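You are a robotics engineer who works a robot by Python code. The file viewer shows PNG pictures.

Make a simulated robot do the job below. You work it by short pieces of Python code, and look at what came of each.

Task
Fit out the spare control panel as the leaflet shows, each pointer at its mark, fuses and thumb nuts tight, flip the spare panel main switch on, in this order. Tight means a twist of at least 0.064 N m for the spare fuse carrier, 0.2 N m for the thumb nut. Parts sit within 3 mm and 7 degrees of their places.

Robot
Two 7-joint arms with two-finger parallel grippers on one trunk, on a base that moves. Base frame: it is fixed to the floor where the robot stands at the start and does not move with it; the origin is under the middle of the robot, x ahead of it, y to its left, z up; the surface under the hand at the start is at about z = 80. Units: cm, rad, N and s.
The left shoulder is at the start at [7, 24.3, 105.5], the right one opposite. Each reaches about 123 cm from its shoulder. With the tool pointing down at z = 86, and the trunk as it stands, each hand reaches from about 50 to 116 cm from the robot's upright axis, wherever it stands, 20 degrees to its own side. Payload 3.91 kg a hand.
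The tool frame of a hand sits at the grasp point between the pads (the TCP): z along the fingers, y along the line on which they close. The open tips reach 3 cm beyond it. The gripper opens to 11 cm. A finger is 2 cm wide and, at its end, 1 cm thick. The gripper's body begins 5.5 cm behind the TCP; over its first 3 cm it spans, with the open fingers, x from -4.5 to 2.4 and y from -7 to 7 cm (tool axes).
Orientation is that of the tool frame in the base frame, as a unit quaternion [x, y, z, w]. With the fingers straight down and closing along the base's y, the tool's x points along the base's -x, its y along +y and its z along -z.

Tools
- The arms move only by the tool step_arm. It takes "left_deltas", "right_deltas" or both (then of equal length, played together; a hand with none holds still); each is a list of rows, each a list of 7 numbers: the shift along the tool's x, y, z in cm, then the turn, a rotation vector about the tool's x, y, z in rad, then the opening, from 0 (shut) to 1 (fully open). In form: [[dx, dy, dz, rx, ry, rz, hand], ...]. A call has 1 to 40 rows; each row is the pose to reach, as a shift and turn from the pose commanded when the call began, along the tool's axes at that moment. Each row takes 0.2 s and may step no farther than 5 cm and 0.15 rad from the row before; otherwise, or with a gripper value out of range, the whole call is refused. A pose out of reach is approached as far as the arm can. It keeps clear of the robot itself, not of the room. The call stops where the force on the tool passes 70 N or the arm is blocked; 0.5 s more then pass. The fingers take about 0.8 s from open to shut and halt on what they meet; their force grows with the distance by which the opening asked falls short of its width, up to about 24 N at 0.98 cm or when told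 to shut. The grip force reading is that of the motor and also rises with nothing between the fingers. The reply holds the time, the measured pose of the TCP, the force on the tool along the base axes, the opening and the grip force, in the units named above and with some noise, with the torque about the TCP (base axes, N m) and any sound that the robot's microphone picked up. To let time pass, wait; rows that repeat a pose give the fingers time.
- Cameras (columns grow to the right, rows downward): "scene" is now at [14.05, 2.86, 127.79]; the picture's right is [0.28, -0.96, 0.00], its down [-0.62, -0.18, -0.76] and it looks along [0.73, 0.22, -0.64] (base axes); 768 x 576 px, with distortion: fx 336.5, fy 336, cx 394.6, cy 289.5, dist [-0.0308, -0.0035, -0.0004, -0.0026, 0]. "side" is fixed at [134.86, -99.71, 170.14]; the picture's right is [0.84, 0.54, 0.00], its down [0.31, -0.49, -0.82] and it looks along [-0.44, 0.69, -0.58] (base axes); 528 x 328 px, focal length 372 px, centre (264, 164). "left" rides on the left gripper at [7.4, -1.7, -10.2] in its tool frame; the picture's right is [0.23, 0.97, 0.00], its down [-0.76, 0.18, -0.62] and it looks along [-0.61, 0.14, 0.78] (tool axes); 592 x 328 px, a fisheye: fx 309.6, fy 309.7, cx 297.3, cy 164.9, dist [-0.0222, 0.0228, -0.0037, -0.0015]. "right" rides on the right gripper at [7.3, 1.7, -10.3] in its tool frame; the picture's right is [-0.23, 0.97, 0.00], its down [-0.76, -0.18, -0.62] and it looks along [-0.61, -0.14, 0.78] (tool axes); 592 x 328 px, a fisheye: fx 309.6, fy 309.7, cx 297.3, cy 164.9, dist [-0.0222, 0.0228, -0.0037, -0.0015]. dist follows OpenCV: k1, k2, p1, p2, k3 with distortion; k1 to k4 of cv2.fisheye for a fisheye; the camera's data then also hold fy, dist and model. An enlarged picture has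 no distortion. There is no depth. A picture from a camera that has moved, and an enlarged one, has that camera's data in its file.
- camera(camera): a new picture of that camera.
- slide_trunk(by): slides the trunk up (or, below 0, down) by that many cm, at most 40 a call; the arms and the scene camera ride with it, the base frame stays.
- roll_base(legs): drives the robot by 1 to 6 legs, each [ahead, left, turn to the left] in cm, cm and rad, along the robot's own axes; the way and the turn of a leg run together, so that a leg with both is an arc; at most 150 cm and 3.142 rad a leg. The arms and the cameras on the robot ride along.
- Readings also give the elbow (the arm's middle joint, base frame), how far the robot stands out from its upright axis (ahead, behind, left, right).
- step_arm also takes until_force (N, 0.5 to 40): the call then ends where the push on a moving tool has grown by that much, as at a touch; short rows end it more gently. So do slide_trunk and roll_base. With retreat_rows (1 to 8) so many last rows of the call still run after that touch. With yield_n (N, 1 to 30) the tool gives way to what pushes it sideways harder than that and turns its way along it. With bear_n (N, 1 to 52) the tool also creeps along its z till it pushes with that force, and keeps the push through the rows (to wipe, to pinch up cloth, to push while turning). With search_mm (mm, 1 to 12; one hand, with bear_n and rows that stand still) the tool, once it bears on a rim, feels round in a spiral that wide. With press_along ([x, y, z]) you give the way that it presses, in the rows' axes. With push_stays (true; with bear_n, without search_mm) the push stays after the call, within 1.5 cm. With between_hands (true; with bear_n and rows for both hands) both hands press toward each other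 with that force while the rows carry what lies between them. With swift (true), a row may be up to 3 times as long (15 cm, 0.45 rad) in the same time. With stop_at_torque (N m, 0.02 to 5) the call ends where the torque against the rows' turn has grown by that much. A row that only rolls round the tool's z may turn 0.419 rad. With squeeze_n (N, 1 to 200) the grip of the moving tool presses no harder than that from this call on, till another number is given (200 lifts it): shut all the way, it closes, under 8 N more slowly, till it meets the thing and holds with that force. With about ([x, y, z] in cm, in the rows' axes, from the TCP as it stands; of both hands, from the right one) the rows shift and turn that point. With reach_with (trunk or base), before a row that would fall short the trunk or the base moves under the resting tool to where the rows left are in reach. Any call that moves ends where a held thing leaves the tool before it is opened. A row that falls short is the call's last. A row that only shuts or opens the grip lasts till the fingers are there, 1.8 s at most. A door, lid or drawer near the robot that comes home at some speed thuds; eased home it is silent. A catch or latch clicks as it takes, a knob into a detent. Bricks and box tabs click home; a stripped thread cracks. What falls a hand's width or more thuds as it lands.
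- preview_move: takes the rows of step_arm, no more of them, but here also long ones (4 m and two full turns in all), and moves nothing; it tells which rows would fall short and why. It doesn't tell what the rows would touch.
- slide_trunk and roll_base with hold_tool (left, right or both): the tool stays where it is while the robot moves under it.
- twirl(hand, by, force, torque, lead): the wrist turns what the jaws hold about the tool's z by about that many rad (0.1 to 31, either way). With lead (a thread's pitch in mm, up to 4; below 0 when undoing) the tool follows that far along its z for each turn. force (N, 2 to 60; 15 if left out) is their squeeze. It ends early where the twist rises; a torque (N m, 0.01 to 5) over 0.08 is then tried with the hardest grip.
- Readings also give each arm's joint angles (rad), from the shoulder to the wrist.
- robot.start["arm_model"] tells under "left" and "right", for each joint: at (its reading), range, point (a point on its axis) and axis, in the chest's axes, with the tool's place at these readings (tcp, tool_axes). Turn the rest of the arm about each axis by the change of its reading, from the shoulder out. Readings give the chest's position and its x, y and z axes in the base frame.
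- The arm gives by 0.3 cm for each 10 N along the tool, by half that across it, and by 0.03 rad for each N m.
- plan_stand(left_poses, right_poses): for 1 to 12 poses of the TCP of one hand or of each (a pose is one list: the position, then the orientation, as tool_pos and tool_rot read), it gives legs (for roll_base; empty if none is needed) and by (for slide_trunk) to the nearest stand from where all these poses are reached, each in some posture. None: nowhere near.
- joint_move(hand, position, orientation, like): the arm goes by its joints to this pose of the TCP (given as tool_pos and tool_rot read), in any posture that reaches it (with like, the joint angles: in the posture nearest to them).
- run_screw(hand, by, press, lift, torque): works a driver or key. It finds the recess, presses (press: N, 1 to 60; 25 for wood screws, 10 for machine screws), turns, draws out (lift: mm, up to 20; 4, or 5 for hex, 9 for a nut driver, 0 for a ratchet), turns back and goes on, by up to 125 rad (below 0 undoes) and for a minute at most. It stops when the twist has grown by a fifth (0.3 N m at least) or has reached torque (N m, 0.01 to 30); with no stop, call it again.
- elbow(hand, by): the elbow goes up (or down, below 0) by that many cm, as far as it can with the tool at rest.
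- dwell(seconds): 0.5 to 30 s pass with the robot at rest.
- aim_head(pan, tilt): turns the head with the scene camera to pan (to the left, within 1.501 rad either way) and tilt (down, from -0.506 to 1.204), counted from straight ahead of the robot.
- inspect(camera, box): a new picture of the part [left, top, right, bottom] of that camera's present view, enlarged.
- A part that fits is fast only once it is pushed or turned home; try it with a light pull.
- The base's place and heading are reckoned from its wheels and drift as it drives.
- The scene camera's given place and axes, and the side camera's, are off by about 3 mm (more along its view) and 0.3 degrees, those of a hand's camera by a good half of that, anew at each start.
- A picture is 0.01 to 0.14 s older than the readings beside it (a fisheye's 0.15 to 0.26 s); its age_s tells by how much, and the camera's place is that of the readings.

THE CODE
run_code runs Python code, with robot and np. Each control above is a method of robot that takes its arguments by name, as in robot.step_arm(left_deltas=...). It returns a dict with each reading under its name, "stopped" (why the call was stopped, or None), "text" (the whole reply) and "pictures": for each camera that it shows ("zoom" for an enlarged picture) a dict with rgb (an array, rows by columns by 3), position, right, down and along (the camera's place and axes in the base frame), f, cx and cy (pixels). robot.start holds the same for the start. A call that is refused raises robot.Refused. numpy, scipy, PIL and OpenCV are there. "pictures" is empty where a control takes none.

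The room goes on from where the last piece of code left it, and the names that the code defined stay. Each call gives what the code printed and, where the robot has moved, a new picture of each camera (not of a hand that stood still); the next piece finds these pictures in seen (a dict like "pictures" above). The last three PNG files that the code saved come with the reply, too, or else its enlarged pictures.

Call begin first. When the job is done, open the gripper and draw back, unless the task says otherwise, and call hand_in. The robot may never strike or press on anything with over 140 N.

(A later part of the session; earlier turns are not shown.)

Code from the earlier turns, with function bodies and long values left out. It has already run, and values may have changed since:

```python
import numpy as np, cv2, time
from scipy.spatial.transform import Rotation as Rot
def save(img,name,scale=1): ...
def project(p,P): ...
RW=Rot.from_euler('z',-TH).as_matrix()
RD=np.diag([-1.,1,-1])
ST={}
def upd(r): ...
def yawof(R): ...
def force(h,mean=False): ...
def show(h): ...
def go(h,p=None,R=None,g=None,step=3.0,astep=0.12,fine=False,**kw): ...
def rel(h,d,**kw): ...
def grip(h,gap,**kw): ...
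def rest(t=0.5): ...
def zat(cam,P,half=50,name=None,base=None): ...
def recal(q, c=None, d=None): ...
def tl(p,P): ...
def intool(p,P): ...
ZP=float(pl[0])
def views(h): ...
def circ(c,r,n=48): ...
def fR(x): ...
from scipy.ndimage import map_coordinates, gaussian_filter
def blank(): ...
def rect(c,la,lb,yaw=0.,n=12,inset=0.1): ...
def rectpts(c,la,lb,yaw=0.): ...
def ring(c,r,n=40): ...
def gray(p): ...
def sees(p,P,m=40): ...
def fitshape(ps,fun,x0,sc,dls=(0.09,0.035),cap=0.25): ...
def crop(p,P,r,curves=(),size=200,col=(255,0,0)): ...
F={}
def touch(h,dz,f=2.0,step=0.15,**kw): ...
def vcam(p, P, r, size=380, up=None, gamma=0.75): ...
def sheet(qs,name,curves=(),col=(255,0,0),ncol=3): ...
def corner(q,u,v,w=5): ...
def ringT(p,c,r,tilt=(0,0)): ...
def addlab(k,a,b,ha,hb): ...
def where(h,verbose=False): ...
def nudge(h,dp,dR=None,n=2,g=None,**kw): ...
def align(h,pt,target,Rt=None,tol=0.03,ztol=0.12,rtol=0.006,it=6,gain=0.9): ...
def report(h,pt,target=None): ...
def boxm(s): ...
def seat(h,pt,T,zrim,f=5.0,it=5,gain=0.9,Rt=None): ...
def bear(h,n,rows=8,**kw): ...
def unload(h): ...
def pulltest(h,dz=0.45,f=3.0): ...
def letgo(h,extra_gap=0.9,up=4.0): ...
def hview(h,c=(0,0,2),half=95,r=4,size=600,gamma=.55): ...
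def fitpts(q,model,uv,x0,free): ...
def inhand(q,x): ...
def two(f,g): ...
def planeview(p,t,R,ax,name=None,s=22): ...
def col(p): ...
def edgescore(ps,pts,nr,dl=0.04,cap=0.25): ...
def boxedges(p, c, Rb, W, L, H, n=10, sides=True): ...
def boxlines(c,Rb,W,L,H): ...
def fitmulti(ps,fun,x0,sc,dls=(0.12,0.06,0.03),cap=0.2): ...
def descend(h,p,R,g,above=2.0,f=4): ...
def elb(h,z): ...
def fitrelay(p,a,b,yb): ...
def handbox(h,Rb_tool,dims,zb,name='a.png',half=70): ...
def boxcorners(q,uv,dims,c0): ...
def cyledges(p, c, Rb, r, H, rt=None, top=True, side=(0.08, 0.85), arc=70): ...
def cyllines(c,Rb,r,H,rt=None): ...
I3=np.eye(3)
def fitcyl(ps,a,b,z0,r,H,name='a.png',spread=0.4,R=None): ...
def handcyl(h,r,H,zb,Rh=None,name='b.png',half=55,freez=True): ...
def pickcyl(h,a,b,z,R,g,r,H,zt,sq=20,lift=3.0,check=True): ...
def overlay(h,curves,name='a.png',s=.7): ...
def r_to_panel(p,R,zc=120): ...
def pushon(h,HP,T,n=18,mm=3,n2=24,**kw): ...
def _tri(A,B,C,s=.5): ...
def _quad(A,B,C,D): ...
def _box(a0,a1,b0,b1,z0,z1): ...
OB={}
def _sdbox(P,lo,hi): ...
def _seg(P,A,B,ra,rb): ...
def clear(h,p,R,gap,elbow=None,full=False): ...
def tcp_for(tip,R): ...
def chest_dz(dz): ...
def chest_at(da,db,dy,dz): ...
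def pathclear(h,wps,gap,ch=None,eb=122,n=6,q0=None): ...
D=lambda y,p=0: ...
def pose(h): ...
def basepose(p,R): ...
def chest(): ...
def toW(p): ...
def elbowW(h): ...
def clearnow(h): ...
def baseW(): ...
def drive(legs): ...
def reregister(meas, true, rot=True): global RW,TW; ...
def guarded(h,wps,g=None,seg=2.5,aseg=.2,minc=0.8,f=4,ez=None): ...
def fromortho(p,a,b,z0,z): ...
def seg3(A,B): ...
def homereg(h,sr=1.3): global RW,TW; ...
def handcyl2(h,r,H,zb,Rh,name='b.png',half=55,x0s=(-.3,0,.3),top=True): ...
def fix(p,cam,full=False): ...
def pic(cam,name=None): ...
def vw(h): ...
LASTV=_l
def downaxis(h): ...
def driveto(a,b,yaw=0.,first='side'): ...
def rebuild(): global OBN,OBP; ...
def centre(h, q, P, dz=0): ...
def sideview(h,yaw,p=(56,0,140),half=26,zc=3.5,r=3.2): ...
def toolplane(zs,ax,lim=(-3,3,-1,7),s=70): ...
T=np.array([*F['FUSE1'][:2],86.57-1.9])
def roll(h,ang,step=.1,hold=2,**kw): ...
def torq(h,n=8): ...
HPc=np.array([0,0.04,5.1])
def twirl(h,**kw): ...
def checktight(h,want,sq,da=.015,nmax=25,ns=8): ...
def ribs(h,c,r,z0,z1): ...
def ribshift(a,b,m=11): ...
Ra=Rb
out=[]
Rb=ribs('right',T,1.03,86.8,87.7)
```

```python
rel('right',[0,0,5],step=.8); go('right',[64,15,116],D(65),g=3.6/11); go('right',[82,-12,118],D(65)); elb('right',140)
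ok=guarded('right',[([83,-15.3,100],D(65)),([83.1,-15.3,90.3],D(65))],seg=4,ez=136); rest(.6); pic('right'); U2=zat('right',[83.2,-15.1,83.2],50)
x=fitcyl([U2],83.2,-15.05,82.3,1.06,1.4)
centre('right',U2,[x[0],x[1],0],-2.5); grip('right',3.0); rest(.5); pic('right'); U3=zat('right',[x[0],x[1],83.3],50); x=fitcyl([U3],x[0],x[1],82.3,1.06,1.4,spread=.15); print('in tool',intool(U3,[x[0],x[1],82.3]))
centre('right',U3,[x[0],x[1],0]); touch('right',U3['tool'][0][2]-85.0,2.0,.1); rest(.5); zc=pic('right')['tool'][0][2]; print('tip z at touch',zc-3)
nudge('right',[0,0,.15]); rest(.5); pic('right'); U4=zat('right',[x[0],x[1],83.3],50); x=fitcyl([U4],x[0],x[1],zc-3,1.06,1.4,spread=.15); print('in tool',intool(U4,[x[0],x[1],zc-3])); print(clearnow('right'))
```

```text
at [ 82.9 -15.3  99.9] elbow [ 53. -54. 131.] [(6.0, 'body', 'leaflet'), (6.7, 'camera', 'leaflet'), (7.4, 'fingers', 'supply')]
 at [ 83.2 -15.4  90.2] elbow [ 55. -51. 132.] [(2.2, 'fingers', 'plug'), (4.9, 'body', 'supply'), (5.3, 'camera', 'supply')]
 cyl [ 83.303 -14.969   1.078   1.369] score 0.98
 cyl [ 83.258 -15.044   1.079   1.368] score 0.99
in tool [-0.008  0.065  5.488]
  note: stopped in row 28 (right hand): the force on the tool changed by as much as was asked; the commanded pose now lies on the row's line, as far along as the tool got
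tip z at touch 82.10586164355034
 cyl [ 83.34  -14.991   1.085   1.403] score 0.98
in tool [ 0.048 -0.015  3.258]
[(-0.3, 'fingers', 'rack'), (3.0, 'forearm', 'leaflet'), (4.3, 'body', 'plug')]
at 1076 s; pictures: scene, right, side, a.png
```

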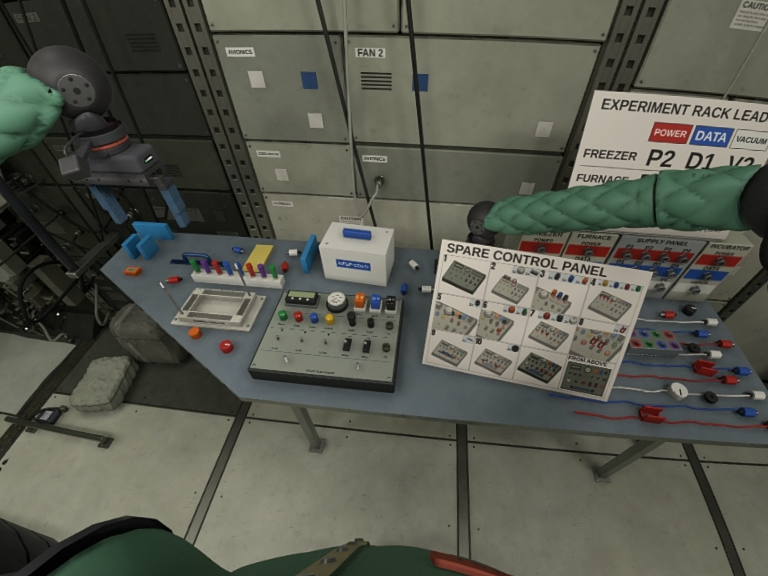

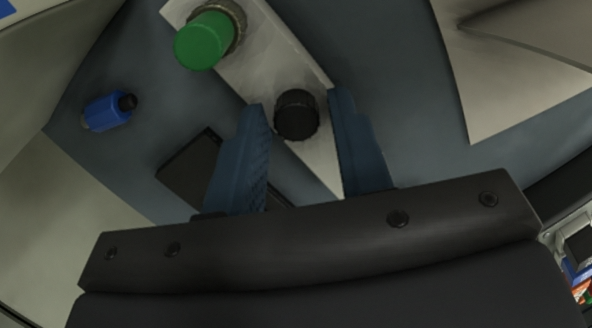

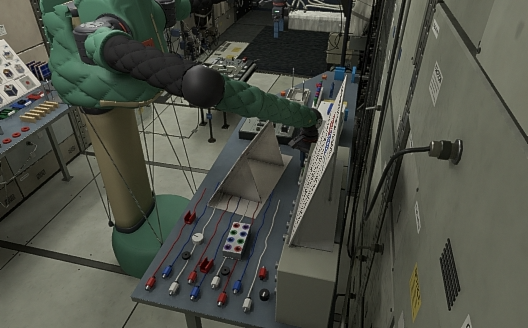

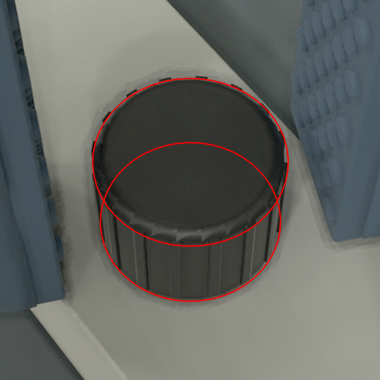

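```python
PL1=zat('right',[83.1,-20.4,84.5],55)
grip('right',0,squeeze_n=18); show('right')
r=touch('right',-4.0,5,0.2); rest(.5); pic('right'); PL2=zat('right',[83.1,-20.4,84.5],55)
if not r['stopped']:
    ok=guarded('right',[([83.1,-15,100],D(65))],seg=4,ez=135); go('right',[82,-12,118],D(65)); go('right',[64,10,118],D(65)); go('right',[62,11,102],D(90)); elb('right',136); rest(.5)
    c,_=handcyl2('right',1.03,1.55,3.2,RD)
    HP=np.array([c[0],c[1],5.1]); T=np.array([*F['FUSE2'][:2],86.57-1.9]); Rt=D(90)
    go('right',np.array([T[0],T[1],88.3])-Rt@HP,Rt,step=1.5)
    align('right',HP,[T[0],T[1],86.95],Rt,tol=.05,ztol=.2,rtol=.008,it=5); show('right'); print(clearnow('right'))
    overlay('right',[(circ([T[0],T[1],86.57],.33),(255,0,0)),(circ(tl(LASTV['right'][0],HP),.25),(255,255,0))],s=.7)
sheet([vcam(p,[83.1,-20.4,84.3],3.2,400,gamma=.55) for p in (PL1,PL2)],'c.png')
```

```text
right p [ 83.32 -15.21  85.46] yaw 65.0 zax [-0.001  0.002 -1.   ] F [ 0.3  0.2 -0.3] T [-0.04 -0.02  0.02] gap 1.96 gf 16.7 elb [ 56. -49. 129.] q [ 1.6   0.52 -2.1   1.53  1.61 -1.05 -0.14] stop None
 at [ 83.1 -14.8 100.2] elbow [ 53. -52. 137.] [(6.1, 'body', 'leaflet'), (6.9, 'camera', 'leaflet'), (8.2, 'fingers', 'supply')]
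 in hand bottom [0.176 0.024 3.2  ] extra tilt 6.2 score 0.96
 align n 13 err [-0.006 -0.12  -1.09 ] rot [-0.26  0.09  0.03]
 align n 11 err [ 0.058 -0.048 -0.086] rot [-0.25  0.1   0.03]
 align n 11 err [ 0.057 -0.047 -0.086] rot [-0.26  0.1   0.03]
 align n 12 err [-0.064  0.055 -0.011] rot [-0.27  0.11  0.03]
 align n 12 err [ 0.02   0.08  -0.041] rot [-0.26  0.1   0.02]
 align n 12 err [-0.003  0.018  0.021] rot [-0.29  0.12  0.04]
right p [63.97 10.97 92.27] yaw 90.0 zax [ 0.003  0.007 -1.   ] F [-0.2 -0.  -0.7] T [-0.02  0.03  0.02] gap 1.96 gf 16.6 elb [ 61. -36. 130.] q [ 1.6   0.26 -1.96  1.83  1.48 -1.19  0.02] stop None
[(7.4, 'camera', 'leaflet'), (9.0, 'forearm', 'leaflet'), (12.1, 'body', 'leaflet')]
at 1103 s; pictures: scene, right, side, b.png, a.png, c.png
```

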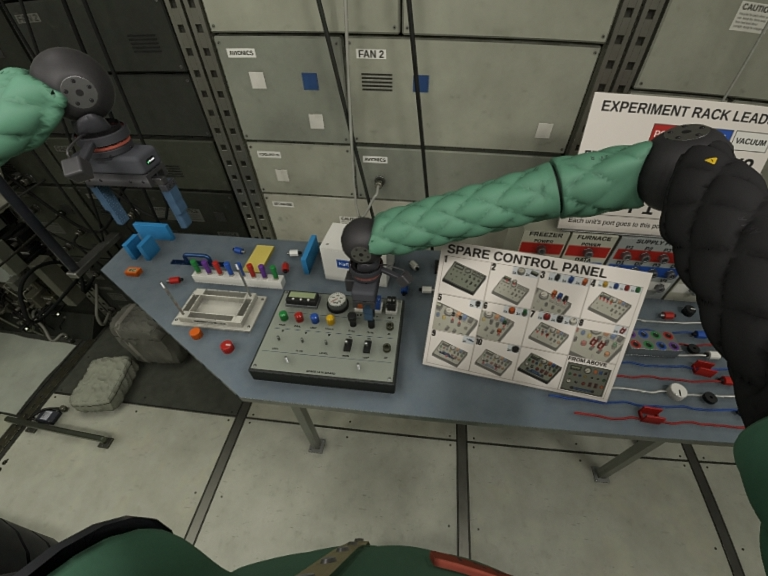

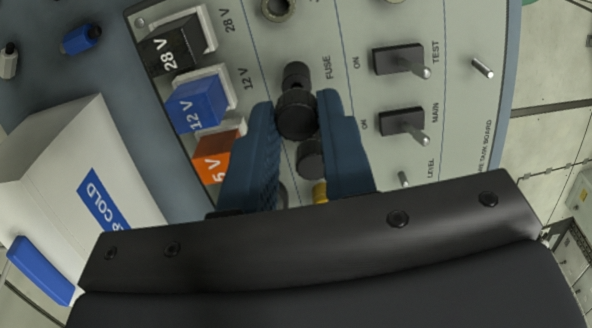

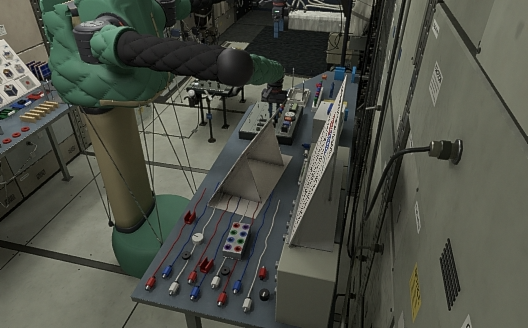

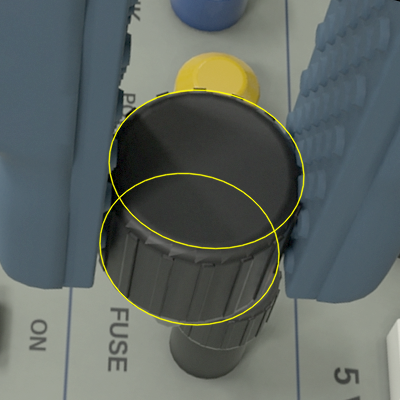

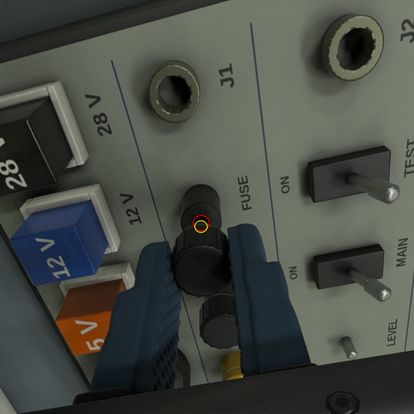

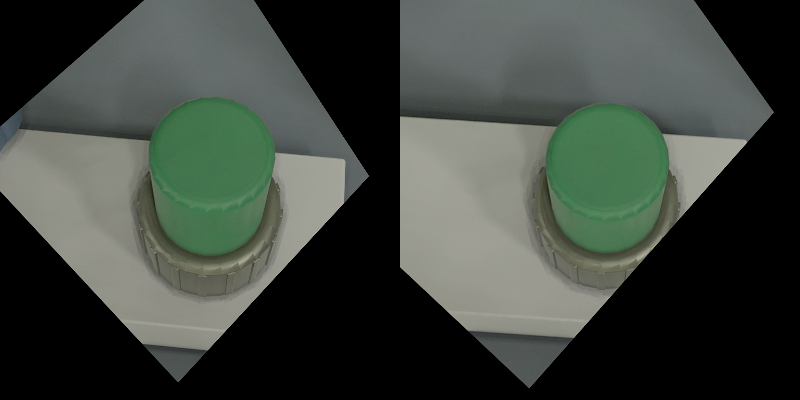

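```python
touch('right',2.6,3.0,.08); P=report('right',HP,T)
if P[2]-T[2]<0.6:
    bear('right',4,rows=5); report('right',HP,T)
    r=roll('right',1.5,bear_n=4,stop_at_torque=.07,about=[float(HP[0]),0,3.0]); show('right'); report('right',HP,T)
    unload('right'); grip('right',2.9); roll('right',-1.5,step=.2); elb('right',138)
    align('right',HPc,[T[0],T[1],84.85],D(90),tol=.05,ztol=.1,rtol=.008,it=4); show('right')
blank()
```

```text
note: stopped in row 27 (right hand): the force on the tool changed by as much as was asked; the commanded pose now lies on the row's line, as far along as the tool got
 part [64.024 10.784 84.967] off [ 0.035 -0.025  0.297] n 9 F [-0.4 -1.3 -0.7] T [-0.04  0.    0.01] gap 1.96
  bear: 
 part [64.025 10.783 84.965] off [ 0.036 -0.026  0.295] n 9 F [-0.9 -4.3  4.4] T [-0.03  0.03  0.  ] gap 1.96
right p [64.23 10.75 90.28] yaw 4.0 zax [ 0.002 -0.002 -1.   ] F [-1.3 -4.5  3.8] T [-0.02  0.01 -0.01] gap 1.96 gf 16.5 elb [ 60. -37. 124.] q [ 1.48  0.28 -1.86  1.81  1.4  -1.28  1.5 ] stop None
 part [63.962 10.775 84.899] off [-0.027 -0.034  0.229] n 11 F [-0.8 -4.4  4. ] T [-0.05  0.01 -0.02] gap 1.96
 align n 7 err [-0.145  0.014 -0.047] rot [-0.05 -0.02  0.44]
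 align n 7 err [-0.087  0.067 -0.059] rot [ 0.03 -0.14 -0.1 ]
 align n 7 err [0.004 0.002 0.01 ] rot [-0.04 -0.07 -0.08]
right p [64.01 10.79 90.15] yaw 90.0 zax [-0.001  0.002 -1.   ] F [-0.3  0.8 -0.1] T [-0.01  0.03  0.02] gap 2.86 gf 0.0 elb [ 61. -31. 137.] q [ 1.74  0.16 -2.17  1.82  1.61 -0.97  0.02] stop None
at 1125 s; pictures: scene, right, side
```

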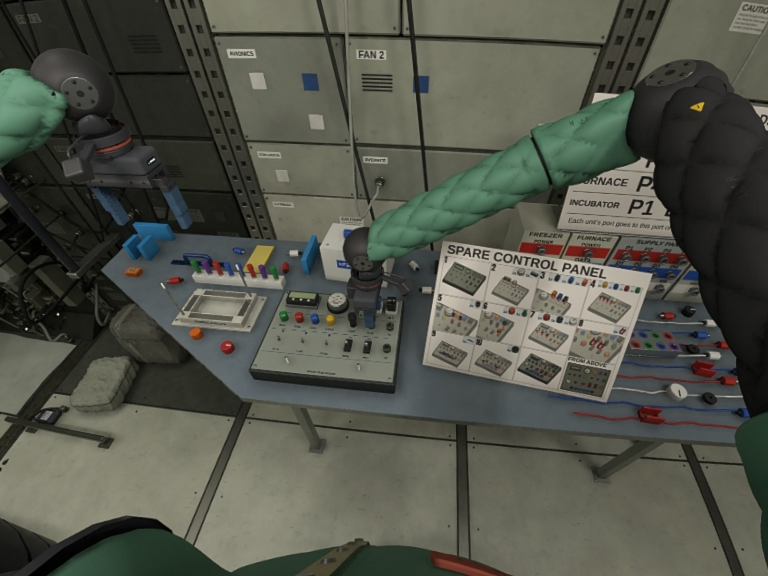

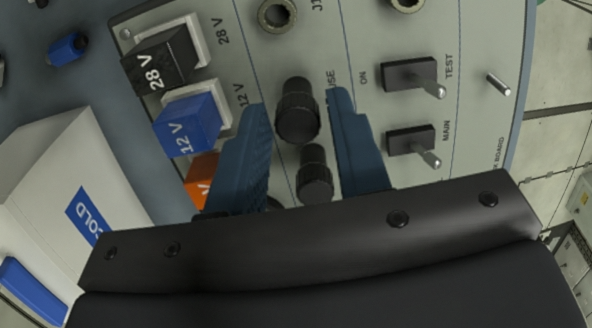

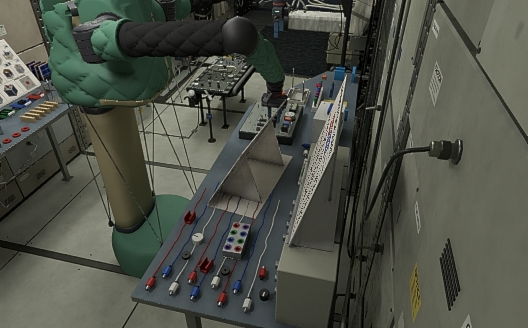

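```python
for k in range(4):
    r=twirl('right',by=3.0,force=15,torque=0.10,lead=2.0)
    y=yawof(pose('right')[1]); 
    if y<np.radians(75): roll('right',y-np.radians(85),step=.2)
    elb('right',138); align('right',HPc,[T[0],T[1],84.8],None,tol=.06,ztol=.12,it=2)
    if r['stopped']: break
def sliptest(h,c,rad,z0,z1,sq,gap):
    Ra=ribs(h,c,rad,z0,z1); grip(h,0,squeeze_n=sq); out=[]
    for i in range(3):
        roll(h,0.05,step=.05,hold=0); out.append(round(float((RW@ST[h+'_wrist_torque'])[2]),2))
    print('gf',ST[h+'_gripper_force'],'torques',out); grip(h,gap)
    Rb=ribs(h,c,rad,z0,z1); print('rolled %.1f'%np.degrees(yawof(Rb[2]['tool'][1])-yawof(Ra[2]['tool'][1])),'ribs moved',ribshift(Ra,Rb))
sliptest('right',T,1.03,86.8,87.7,9.5,3.0); blank()
```

```text
twirl: fingers rolled: 3.002 | strokes: 3
right p [63.99 10.73 90.22] yaw 37.9 zax [ 0.    -0.002 -1.   ] F [-0.2  0.3  0. ] T [ 0.    0.01 -0.02] gap 3.18 gf 0.0 elb [ 59. -38. 118.] q [ 1.35  0.31 -1.71  1.82  1.31 -1.42  0.88] stop None
 align n 7 err [0.001 0.069 0.023] rot [0. 0. 0.]
 align n 7 err [-0.03   0.105 -0.005] rot [0. 0. 0.]
 align n 8 err [-0.049  0.035 -0.053] rot [0. 0. 0.]
twirl: fingers rolled: 3.002 | strokes: 3
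right p [63.99 10.72 90.16] yaw 32.8 zax [ 0.004 -0.001 -1.   ] F [-0.1  0.3  0.6] T [0.02 0.05 0.  ] gap 3.17 gf 0.0 elb [ 59. -38. 119.] q [ 1.38  0.31 -1.75  1.82  1.32 -1.39  0.98] stop None
 align n 8 err [-0.049  0.04  -0.024] rot [0. 0. 0.]
 align n 8 err [-0.042  0.035 -0.036] rot [0. 0. 0.]
twirl: fingers rolled: 1.85 | strokes: 3 | stopped: the twist at the wrist rose to the torque asked for
right p [64.04 10.83 90.15] yaw 27.9 zax [-0.001 -0.008 -1.   ] F [ 0.4 -0.6 -0.4] T [ 0.02 -0.01  0.02] gap 3.17 gf 0.0 elb [ 60. -38. 121.] q [ 1.43  0.3  -1.8   1.81  1.36 -1.35  1.07] stop the twist at the wrist rose to the torque asked for
 align n 8 err [-0.023  0.032 -0.097] rot [0. 0. 0.]
gf 8.3 torques [0.06, 0.09, 0.07]
rolled -8.2 ribs moved (0.3, 0.88)
at 1187 s; pictures: scene, right, side
```

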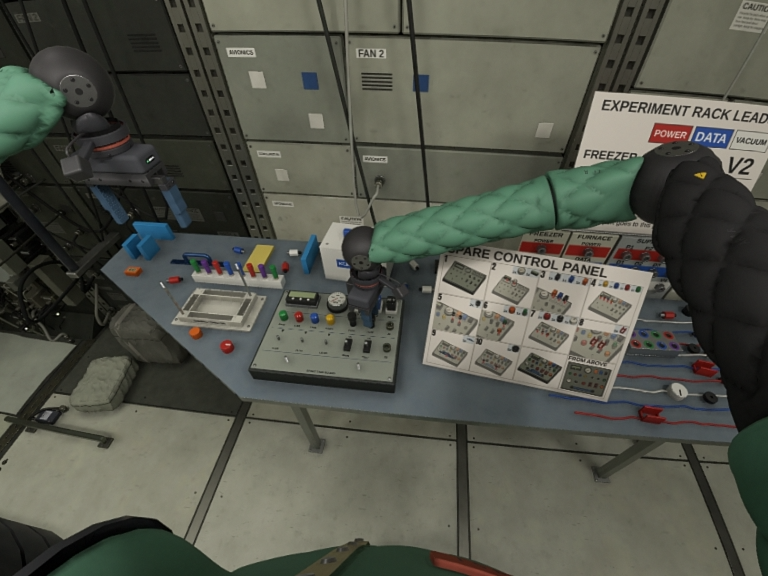

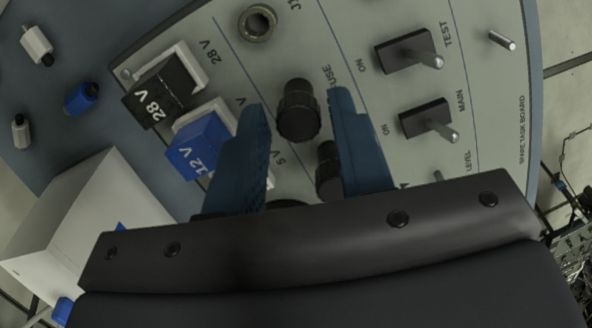

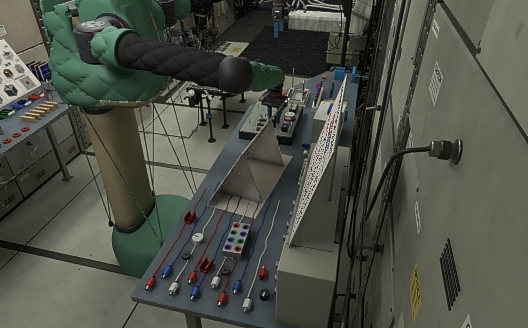

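```python
rel('right',[0,0,5],step=.8); go('right',[64,12,116],D(70),g=3.0/11)
OB.pop('plug'); OB['rack']=_box(81.4,85,-23,-8.2,80,82.25); rebuild()
res=[]
for yaw in (-90,-75,-60,60,70,80,90):
    for pitch in (-.2,-.12,-.06,0,.06,.12,.2):
        R=D(yaw,pitch); w=[]
        for dz in (0,2.5):
            p=tcp_for(np.array([83.15,-20.35,84.0+dz]),R); w+=[c for c in clear('right',p,R,2.9,full=True) if c[1]!='fingers']
        res.append((sorted(w)[0],yaw,pitch))
for r in sorted(res,key=lambda t:-t[0][0])[:14]: print(r)
print([r for r in res if r[2]==0]); blank()
```

```text
((2.3, 'camera', 'supply'), 80, 0.2)
((2.2, 'body', 'supply'), 80, 0.12)
((2.1, 'sidebox', 'supply'), -75, -0.2)
((2.1, 'sidebox', 'supply'), -60, -0.2)
((1.9, 'body', 'supply'), 70, 0.2)
((1.8, 'sidebox', 'supply'), -90, -0.2)
((1.7, 'body', 'supply'), 80, 0.06)
((1.5, 'camera', 'supply'), 90, 0.12)
((1.5, 'camera', 'supply'), 90, 0.2)
((1.4, 'sidebox', 'supply'), -75, -0.12)
((1.4, 'sidebox', 'supply'), -60, -0.12)
((1.3, 'body', 'supply'), 70, 0.12)
((1.2, 'body', 'supply'), 80, 0)
((1.1, 'sidebox', 'supply'), -90, -0.12)
[((0.1, 'sidebox', 'supply'), -90, 0), ((0.4, 'sidebox', 'supply'), -75, 0), ((0.4, 'sidebox', 'supply'), -60, 0), ((-0.2, 'body', 'supply'), 60, 0), ((0.4, 'body', 'supply'), 70, 0), ((1.2, 'body', 'supply'), 80, 0), ((0.4, 'camera', 'ports'), 90, 0)]
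at 1191 s; pictures: scene, right, side
```

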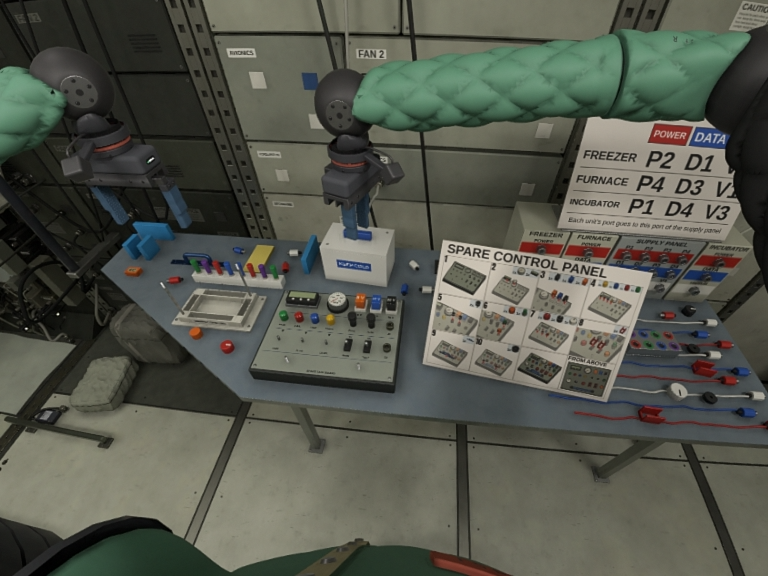

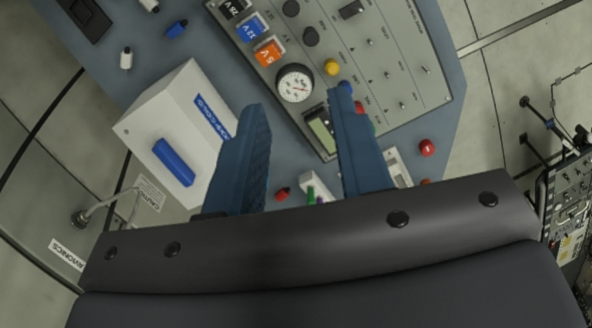

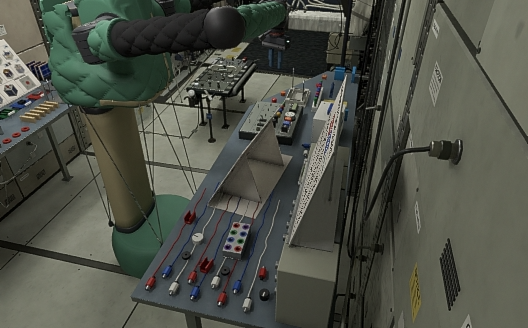

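```python
RP=D(80,.09)
go('right',[82,-12,118],D(75)); elb('right',142)
ok=guarded('right',[([82.8,-15,100],RP),(tcp_for([83.0,-16,87.6],RP),RP),(tcp_for([83.1,-20.2,87.3],RP),RP)],seg=3,ez=137); rest(.6); pic('right'); U2=zat('right',[83.15,-20.35,84.5],65)
x,s=fitmulti([U2,PL1,PL2],lambda p,x:ring(x[:3],x[3]),[83.2,-20.35,86.2,.85],[.1,.1,.15,.04]); print(x,s); xt=x
x2,s=fitmulti([U2],lambda p,x:cyledges(p,[x[0],x[1],82.2],I3,x[2],1.2,top=False),[83.2,-20.35,1.2],[.1,.1,.04]); print(x2,s)
sheet([vcam(p,[83.15,-20.35,84.3],3.2,420,gamma=.55) for p in (U2,PL1)],'a.png',[circ(x[:3],x[3]),circ([x2[0],x2[1],82.2],x2[2])])
```

```text
at [ 82.8 -14.9  99.9] elbow [ 54. -52. 134.] [(6.2, 'body', 'fins'), (8.3, 'fingers', 'fins'), (8.6, 'sidebox', 'leaflet')]
 at [ 83.1 -15.9  90.5] elbow [ 56. -49. 134.] [(3.4, 'camera', 'supply'), (5.2, 'fingers', 'rack'), (5.7, 'body', 'fins')]
 at [ 83.2 -19.9  90.3] elbow [ 54. -52. 134.] [(2.1, 'body', 'supply'), (2.7, 'flange', 'supply'), (2.8, 'camera', 'supply')]
[ 83.288 -20.519  85.728   0.91 ] 0.847670316696167
[ 83.328 -20.484   1.304] 0.7334622740745544
at 1216 s; pictures: scene, right, side, a.png
```

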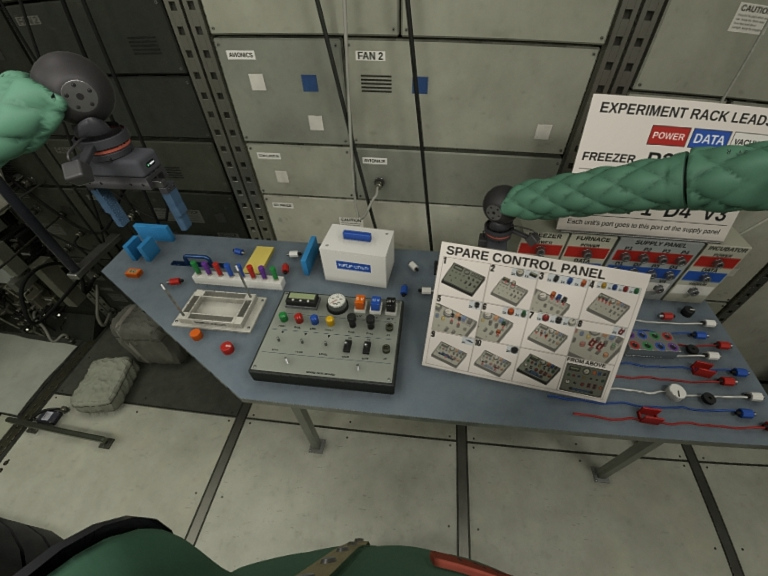

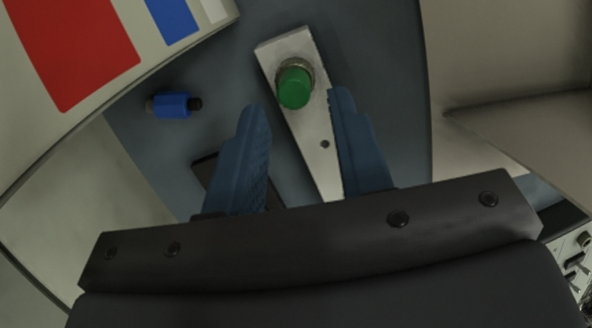

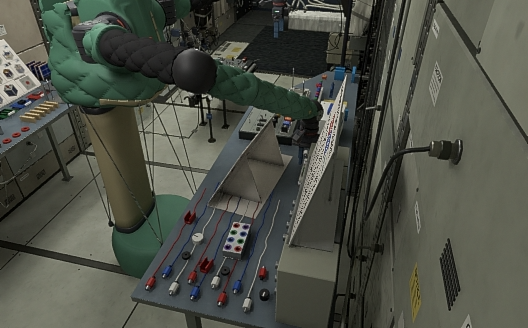

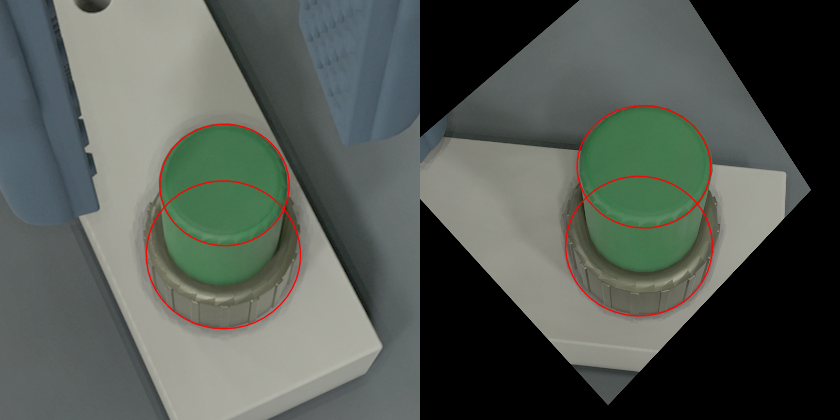

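```python
c=np.array([83.3,-20.5,84.8]); t,Rm=U2['tool']; tgt=c-RP@[0,0,2.0]; dp=tgt-t; print(dp,clear('right',pose('right')[0]+dp,RP,3,elbowW('right')))
nudge('right',[dp[0],dp[1],0],until_force=4); r=touch('right',-dp[2],3,.25); rest(.5); pic('right'); U3=zat('right',[83.3,-20.5,84.5],65); print(clearnow('right'))
x,s=fitmulti([U3],lambda p,x:ring([x[0],x[1],85.73],x[2]),[83.3,-20.5,.91],[.1,.1,.03]); print(x,s,intool(U3,[x[0],x[1],85.73]))
if not r['stopped']:
    grip('right',0,squeeze_n=20); show('right'); b=pic('right'); HR=b['tool'][1].T.copy(); ringbot=intool(b,[x[0],x[1],82.2]); print('ring bottom in tool',ringbot)
    r=touch('right',-3.0,6,0.2); show('right')
    if not r['stopped']:
        ok=guarded('right',[(pose('right')[0]+[-.3,4,.5],RP),([82.8,-14,100],RP)],seg=3,ez=137); go('right',[82,-12,118],D(75)); go('right',[60,0,124],D(90))
        upd(robot.aim_head(pan=0.0,tilt=0.25)); A1=sideview('right',92,(56,0,144),half=30); A2=sideview('right',2,(56,0,144),half=30)
        save(np.hstack([toolplane(A1,0),toolplane(A2,1)]),'a.png')
```

```text
[ 0.065 -0.436 -3.524] [(1.4, 'fingers', 'rack'), (1.7, 'body', 'supply'), (2.2, 'camera', 'ports')]
[(1.5, 'fingers', 'rack'), (1.7, 'body', 'supply'), (2.2, 'camera', 'ports')]
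[ 83.188 -20.525   0.914] 0.8689131736755371 [0.101 0.006 1.024]
right p [ 83.22 -20.26  86.88] yaw 80.2 zax [-0.02  -0.096 -0.995] F [-0.3 -0.4  1.8] T [ 0.    0.01 -0.02] gap 1.69 gf 16.8 elb [ 55. -51. 132.] q [ 1.64  0.55 -2.15  1.54  1.61 -1.11 -0.43] stop None
ring bottom in tool [-0.165 -0.027  4.599]
right p [ 83.2  -20.33  89.82] yaw 80.0 zax [-0.018 -0.094 -0.995] F [-0.3  0.2 -0.2] T [-0.01 -0.01  0.  ] gap 1.69 gf 16.8 elb [ 55. -52. 134.] q [ 1.7   0.56 -2.17  1.57  1.64 -1.13 -0.43] stop None
 at [ 82.9 -16.3  90.5] elbow [ 55. -49. 134.] [(3.4, 'camera', 'supply'), (5.2, 'fingers', 'rack'), (5.5, 'body', 'fins')]
 at [ 82.8 -14.1 100.2] elbow [ 55. -49. 139.] [(6.1, 'body', 'leaflet'), (8.4, 'sidebox', 'leaflet'), (8.7, 'camera', 'leaflet')]
at 1246 s; pictures: scene, right, side, a.png
```

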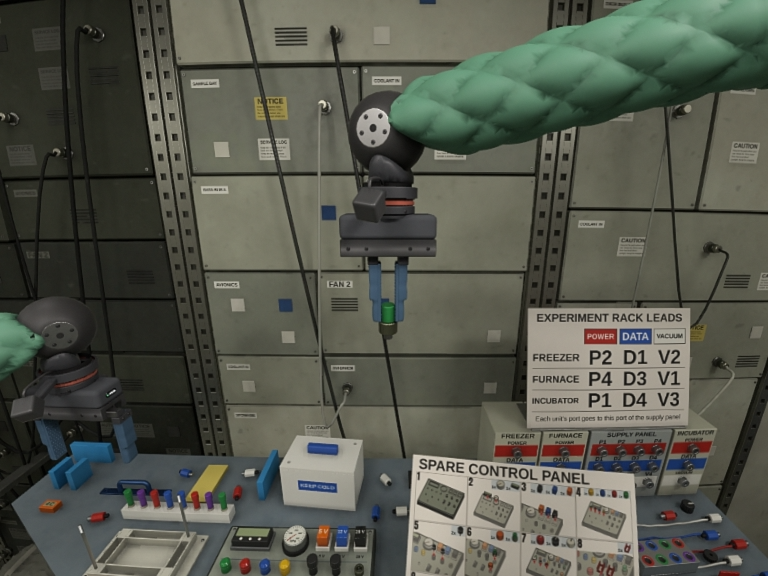

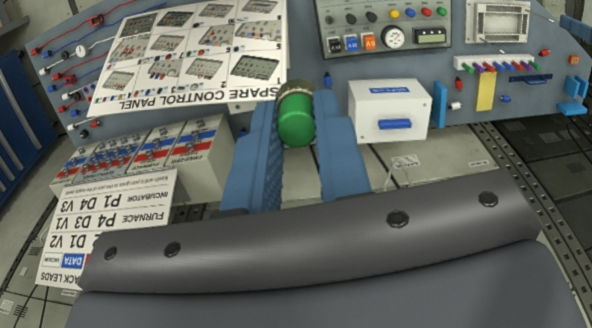

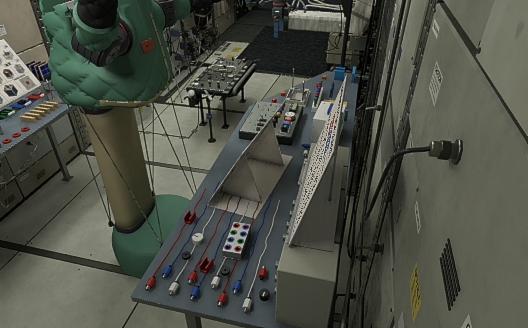

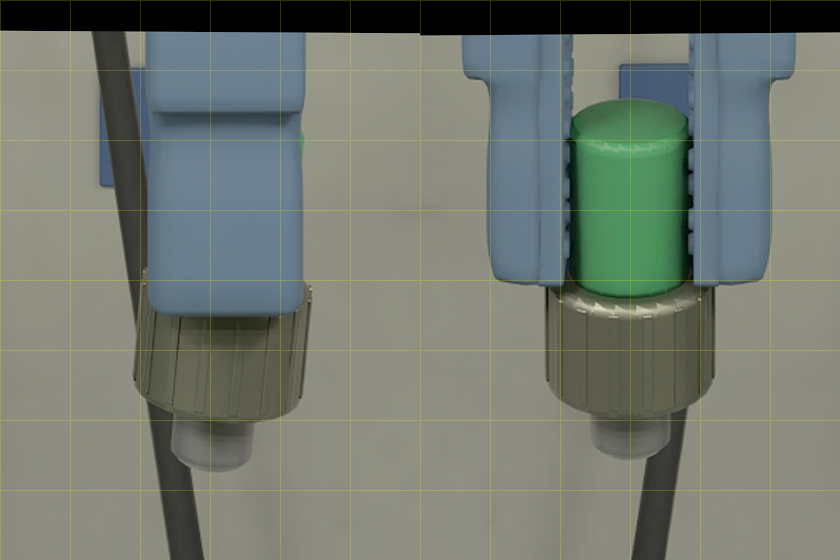

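```python
upd(robot.aim_head(pan=0.1,tilt=0.8))
HP=np.array([-0.2,0.03,5.5]); T=np.array([63.955,6.25,85.58-.82]); Rt=HR.T.copy()
go('right',[58,6,122],D(45)); go('right',np.array([T[0],T[1],97])-Rt@HP,Rt); elb('right',138); go('right',np.array([T[0],T[1],87.5])-Rt@HP,Rt,step=1.5)
align('right',HP,[T[0],T[1],85.95],Rt,tol=.05,ztol=.2,rtol=.008,it=5); print(clearnow('right'))
touch('right',1.7,4.0,.07); P=report('right',HP,T)
sheet([vcam(LASTV['right'][0],[T[0],T[1],86.5],3,420,gamma=.55)],'a.png')
```

```text
align n 7 err [ 0.145  0.111 -1.235] rot [-0.15  0.03 -0.15]
 align n 6 err [ 0.061  0.064 -0.046] rot [-0.13  0.04 -0.15]
 align n 6 err [0.062 0.076 0.001] rot [-0.13  0.05 -0.15]
 align n 7 err [-0.04  -0.012 -0.027] rot [-0.12  0.04 -0.14]
[(6.7, 'camera', 'leaflet'), (7.5, 'body', 'leaflet'), (7.8, 'forearm', 'leaflet')]
  note: stopped in row 10 (right hand): the force on the tool changed by as much as was asked; the commanded pose now lies on the row's line, as far along as the tool got
 part [64.007  6.273 85.416] off [0.052 0.023 0.656] n 6 F [-0.6  0.6 -0.9] T [0.05 0.03 0.01] gap 1.69
at 1262 s; pictures: scene, right, side, a.png
```

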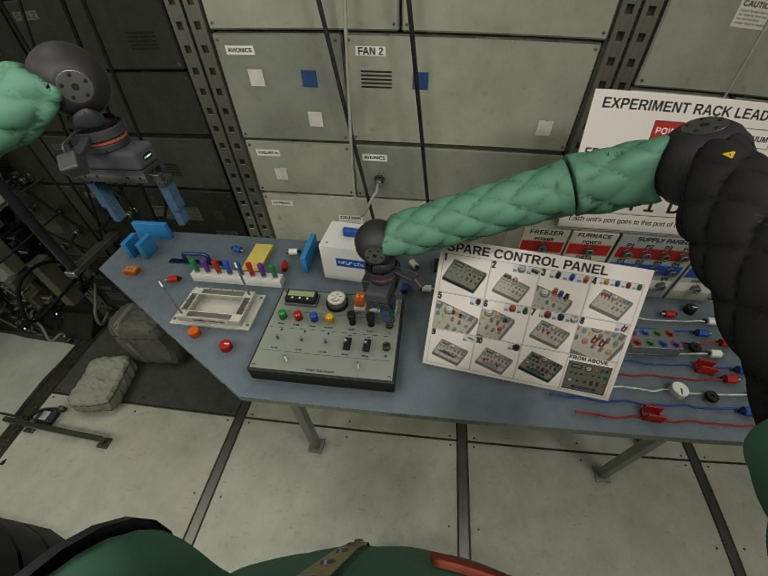

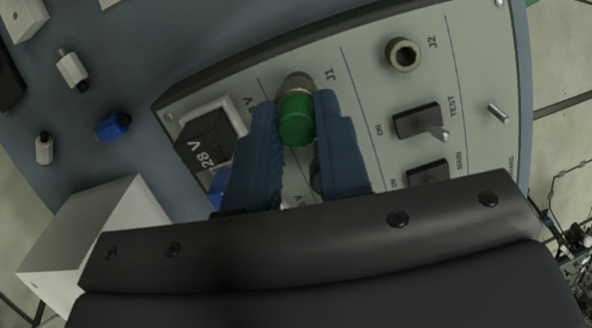

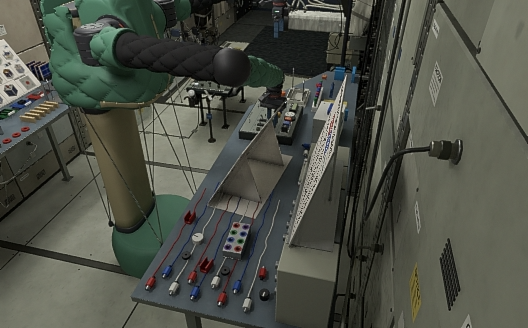

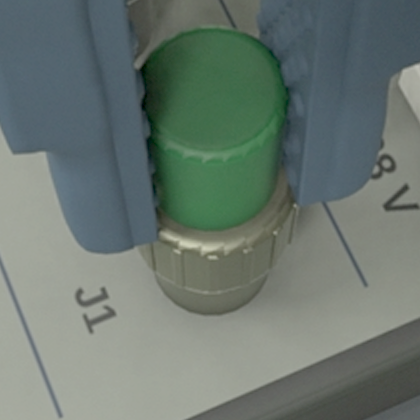

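```python
r=bear('right',16,rows=8,search_mm=2,press_along=downaxis('right')); P=report('right',HP,T); show('right')
sheet([vcam(LASTV['right'][0],[T[0],T[1],86.5],3,420,gamma=.55)],'a.png')
```

```text
bear: the right tool went since the first touch: [-0.05, 0.11, -0.63] | heard: snap | stopped in row 8 (right hand): it sank and bears again, or is held from two sides; the commanded pose is now the measured one
 part [63.991  6.263 84.686] off [ 0.036  0.013 -0.074] n 4 F [-0.3 -0.2 -2.4] T [ 0.04  0.02 -0.02] gap 1.69
right p [64.09  6.7  90.36] yaw 81.0 zax [-0.017 -0.118 -0.993] F [-0.1 -0.2 -2.2] T [ 0.04  0.02 -0.02] gap 1.69 gf 16.7 elb [ 61. -37. 129.] q [ 1.6   0.28 -1.99  1.84  1.5  -1.28  0.15] stop None
at 1276 s; pictures: scene, right, side, a.png
```

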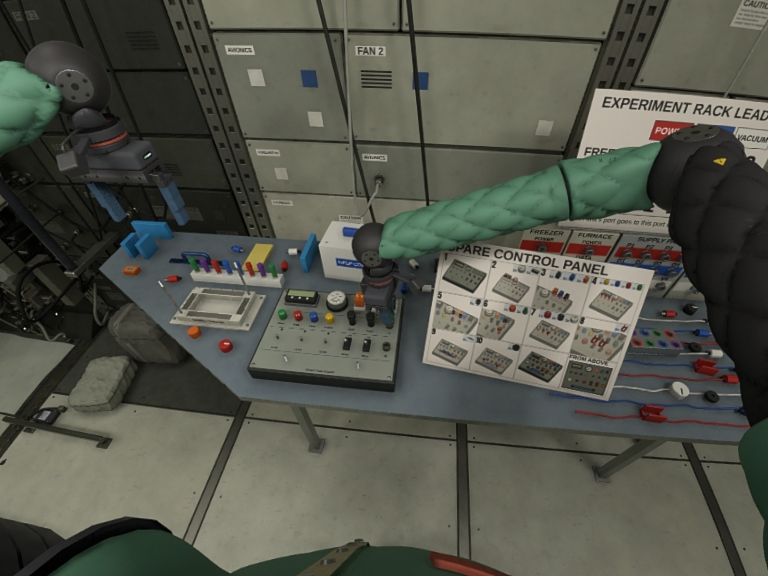

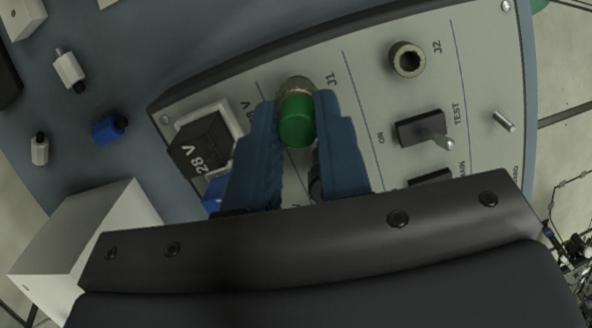

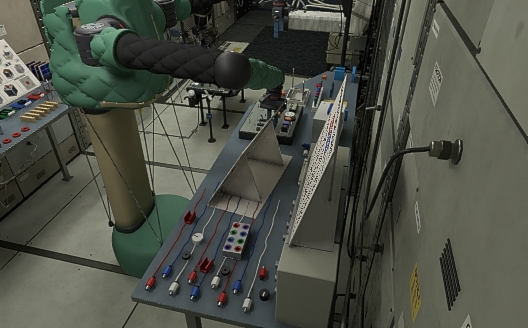

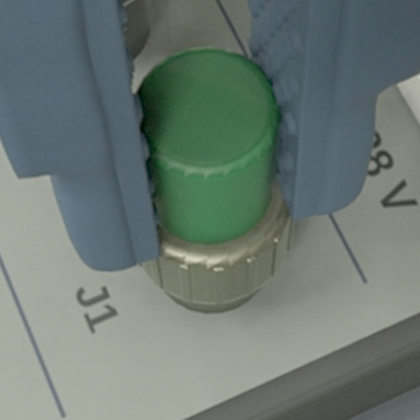

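```python
if pulltest('right'): letgo('right',0.8,6)
go('right',[62,4,116],D(45)); go('right',[58,-30,126],D(0),g=1.0); elb('right',134)
go('left',[58,52,108],D(0),g=4.2/11); elb('left',126); go('left',[58.5,55.6,97],D(0)); ok=guarded('left',[([58.9,55.6,89],D(0))],seg=4); rest(.6); pic('left'); B2=zat('left',[59.4,55.6,81],55); show('left')
x=fitcyl([B2],59.4,55.6,79.95,1.3,1.9)
```

```text
pull: F0 [ 0.1 -0.  -2. ] stopped dz 0.00 F [-0.6  0.9 -0.9]
 at [59.  55.7 89. ] elbow [ 15.  76. 123.] [(3.6, 'sidebox', 'rods'), (3.7, 'body', 'rods'), (5.7, 'fingers', 'rods')]
left p [59.   55.72 89.  ] yaw 0.0 zax [ 0.004 -0.001 -1.   ] F [-0.8 -0.1  1. ] T [ 0.01  0.03 -0.01] gap 4.17 gf 0.1 elb [ 16.  76. 123.] q [ 0.75  1.45 -1.09  1.96  1.34 -1.28  0.52] stop None
 cyl [59.694 55.889  1.328  1.627] score 0.95
at 1300 s; pictures: scene, right, left, side, a.png
```

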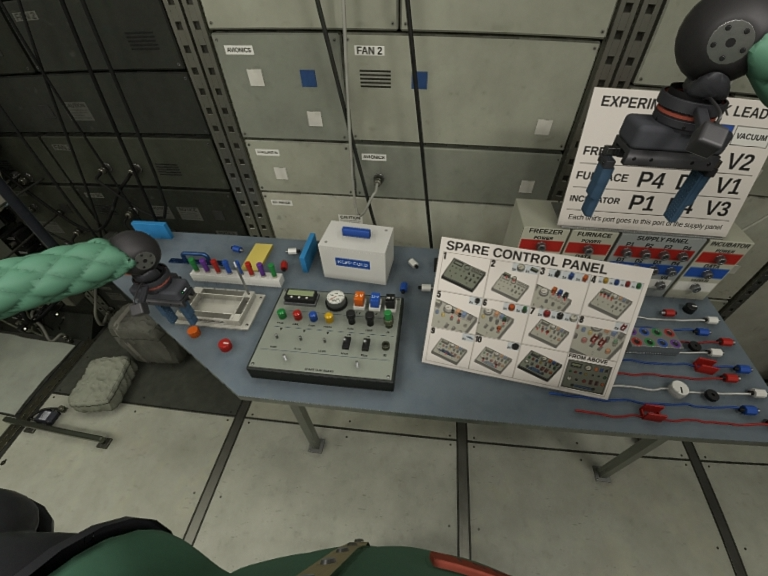

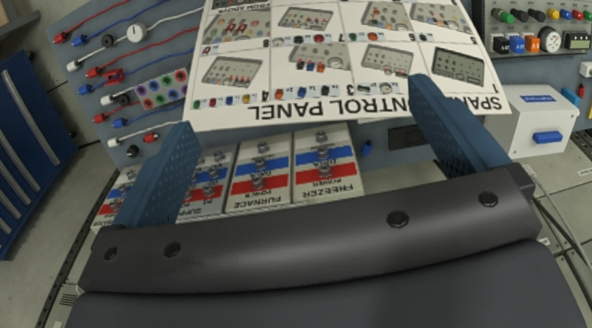

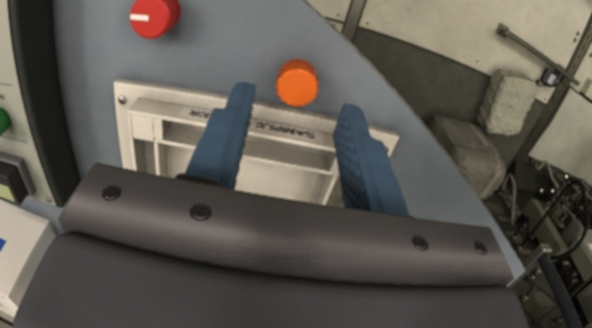

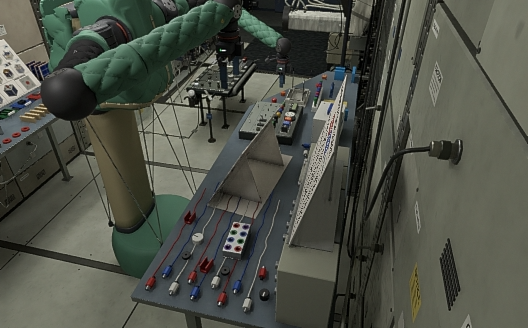

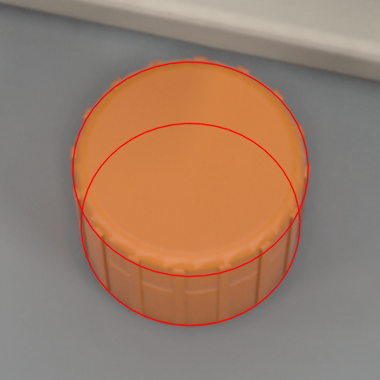

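```python
def pick2(h,q,a,b,zt,tip,r,H,gap,sq=20,lift=3.0,tol=.12):
    # q: picture in which (a,b) was measured; tip: finger tips above the part's bottom
    grip(h,gap); e=np.array([a,b,zt+tip+3])-q['tool'][0]; nudge(h,[e[0],e[1],0],until_force=4); rr=touch(h,-e[2],3,.3); rest(.5)
    if rr['stopped']: print('touched something'); show(h); return None
    pic(h); u=zat(h,[a,b,zt+H/2],55 if r<1.6 else 70); x,s=fitmulti([u],lambda p,x:cyledges(p,[x[0],x[1],zt],I3,x[2],x[3]),[a,b,r,H],[.1,.1,.03,.08]); c=intool(u,[x[0],x[1],zt]); print(' before grip',c.round(2),x[2:].round(2),round(s,2))
    if np.hypot(*c[:2])>tol and s>.7:
        centre(h,u,[x[0],x[1],0]); rest(.5)
    grip(h,0,squeeze_n=sq); show(h); HR=pic(h)['tool'][1].T.copy(); touch(h,-lift,6,.25); rest(.5)
    hp,_=handcyl2(h,x[2]-.01,x[3],c[2],HR); return hp,HR
res=pick2('left',B2,x[0],x[1],79.95,0.4,1.32,1.65,3.8)
if res:
    HP,HR=res; T=np.array([57.565,6.26,ZP]); Rt=D(0)
    go('left',[58,54,102],Rt); go('left',[57.5,20,102],Rt); go('left',np.array([T[0],T[1],94])-Rt@HP,Rt); go('left',np.array([T[0],T[1],87.5])-Rt@HP,Rt,step=1.5)
    align('left',HP,[T[0],T[1],86.0],Rt,tol=.05,ztol=.2,rtol=.008,it=5); show('left'); print(clearnow('left'))
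    overlay('left',[(circ([T[0],T[1],85.58],.96),(255,0,0)),(circ(tl(LASTV['left'][0],HP),1.31),(255,255,0))],s=.7)
```

```text
before grip [0.29 0.01 3.21] [1.26 1.83] 0.96
left p [59.54 55.98 83.18] yaw -0.1 zax [ 0.004 -0.003 -1.   ] F [ 0.3 -0.7  0.6] T [-0.03  0.01 -0.02] gap 2.49 gf 19.0 elb [ 17.  76. 121.] q [ 0.73  1.4  -1.16  1.89  1.3  -1.21  0.52] stop None
 in hand bottom [-0.029 -0.07   3.215] extra tilt 1.7 score 0.98
 align n 17 err [ 0.163 -0.112 -1.824] rot [-0.12  0.24 -0.07]
 align n 18 err [ 0.039  0.02  -0.036] rot [-0.12  0.23 -0.06]
left p [57.57  6.24 89.16] yaw -0.2 zax [ 0.004 -0.001 -1.   ] F [ 0.5 -0.2  0.5] T [ 0.03 -0.02  0.  ] gap 2.49 gf 19.0 elb [ 44.  55. 104.] q [ 0.96  0.69 -1.33  2.14  1.08 -1.68  1.37] stop None
[(6.0, 'body', 'leaflet'), (7.1, 'fingers', 'leaflet'), (7.1, 'sidebox', 'leaflet')]
at 1322 s; pictures: scene, left, side, b.png, a.png
```

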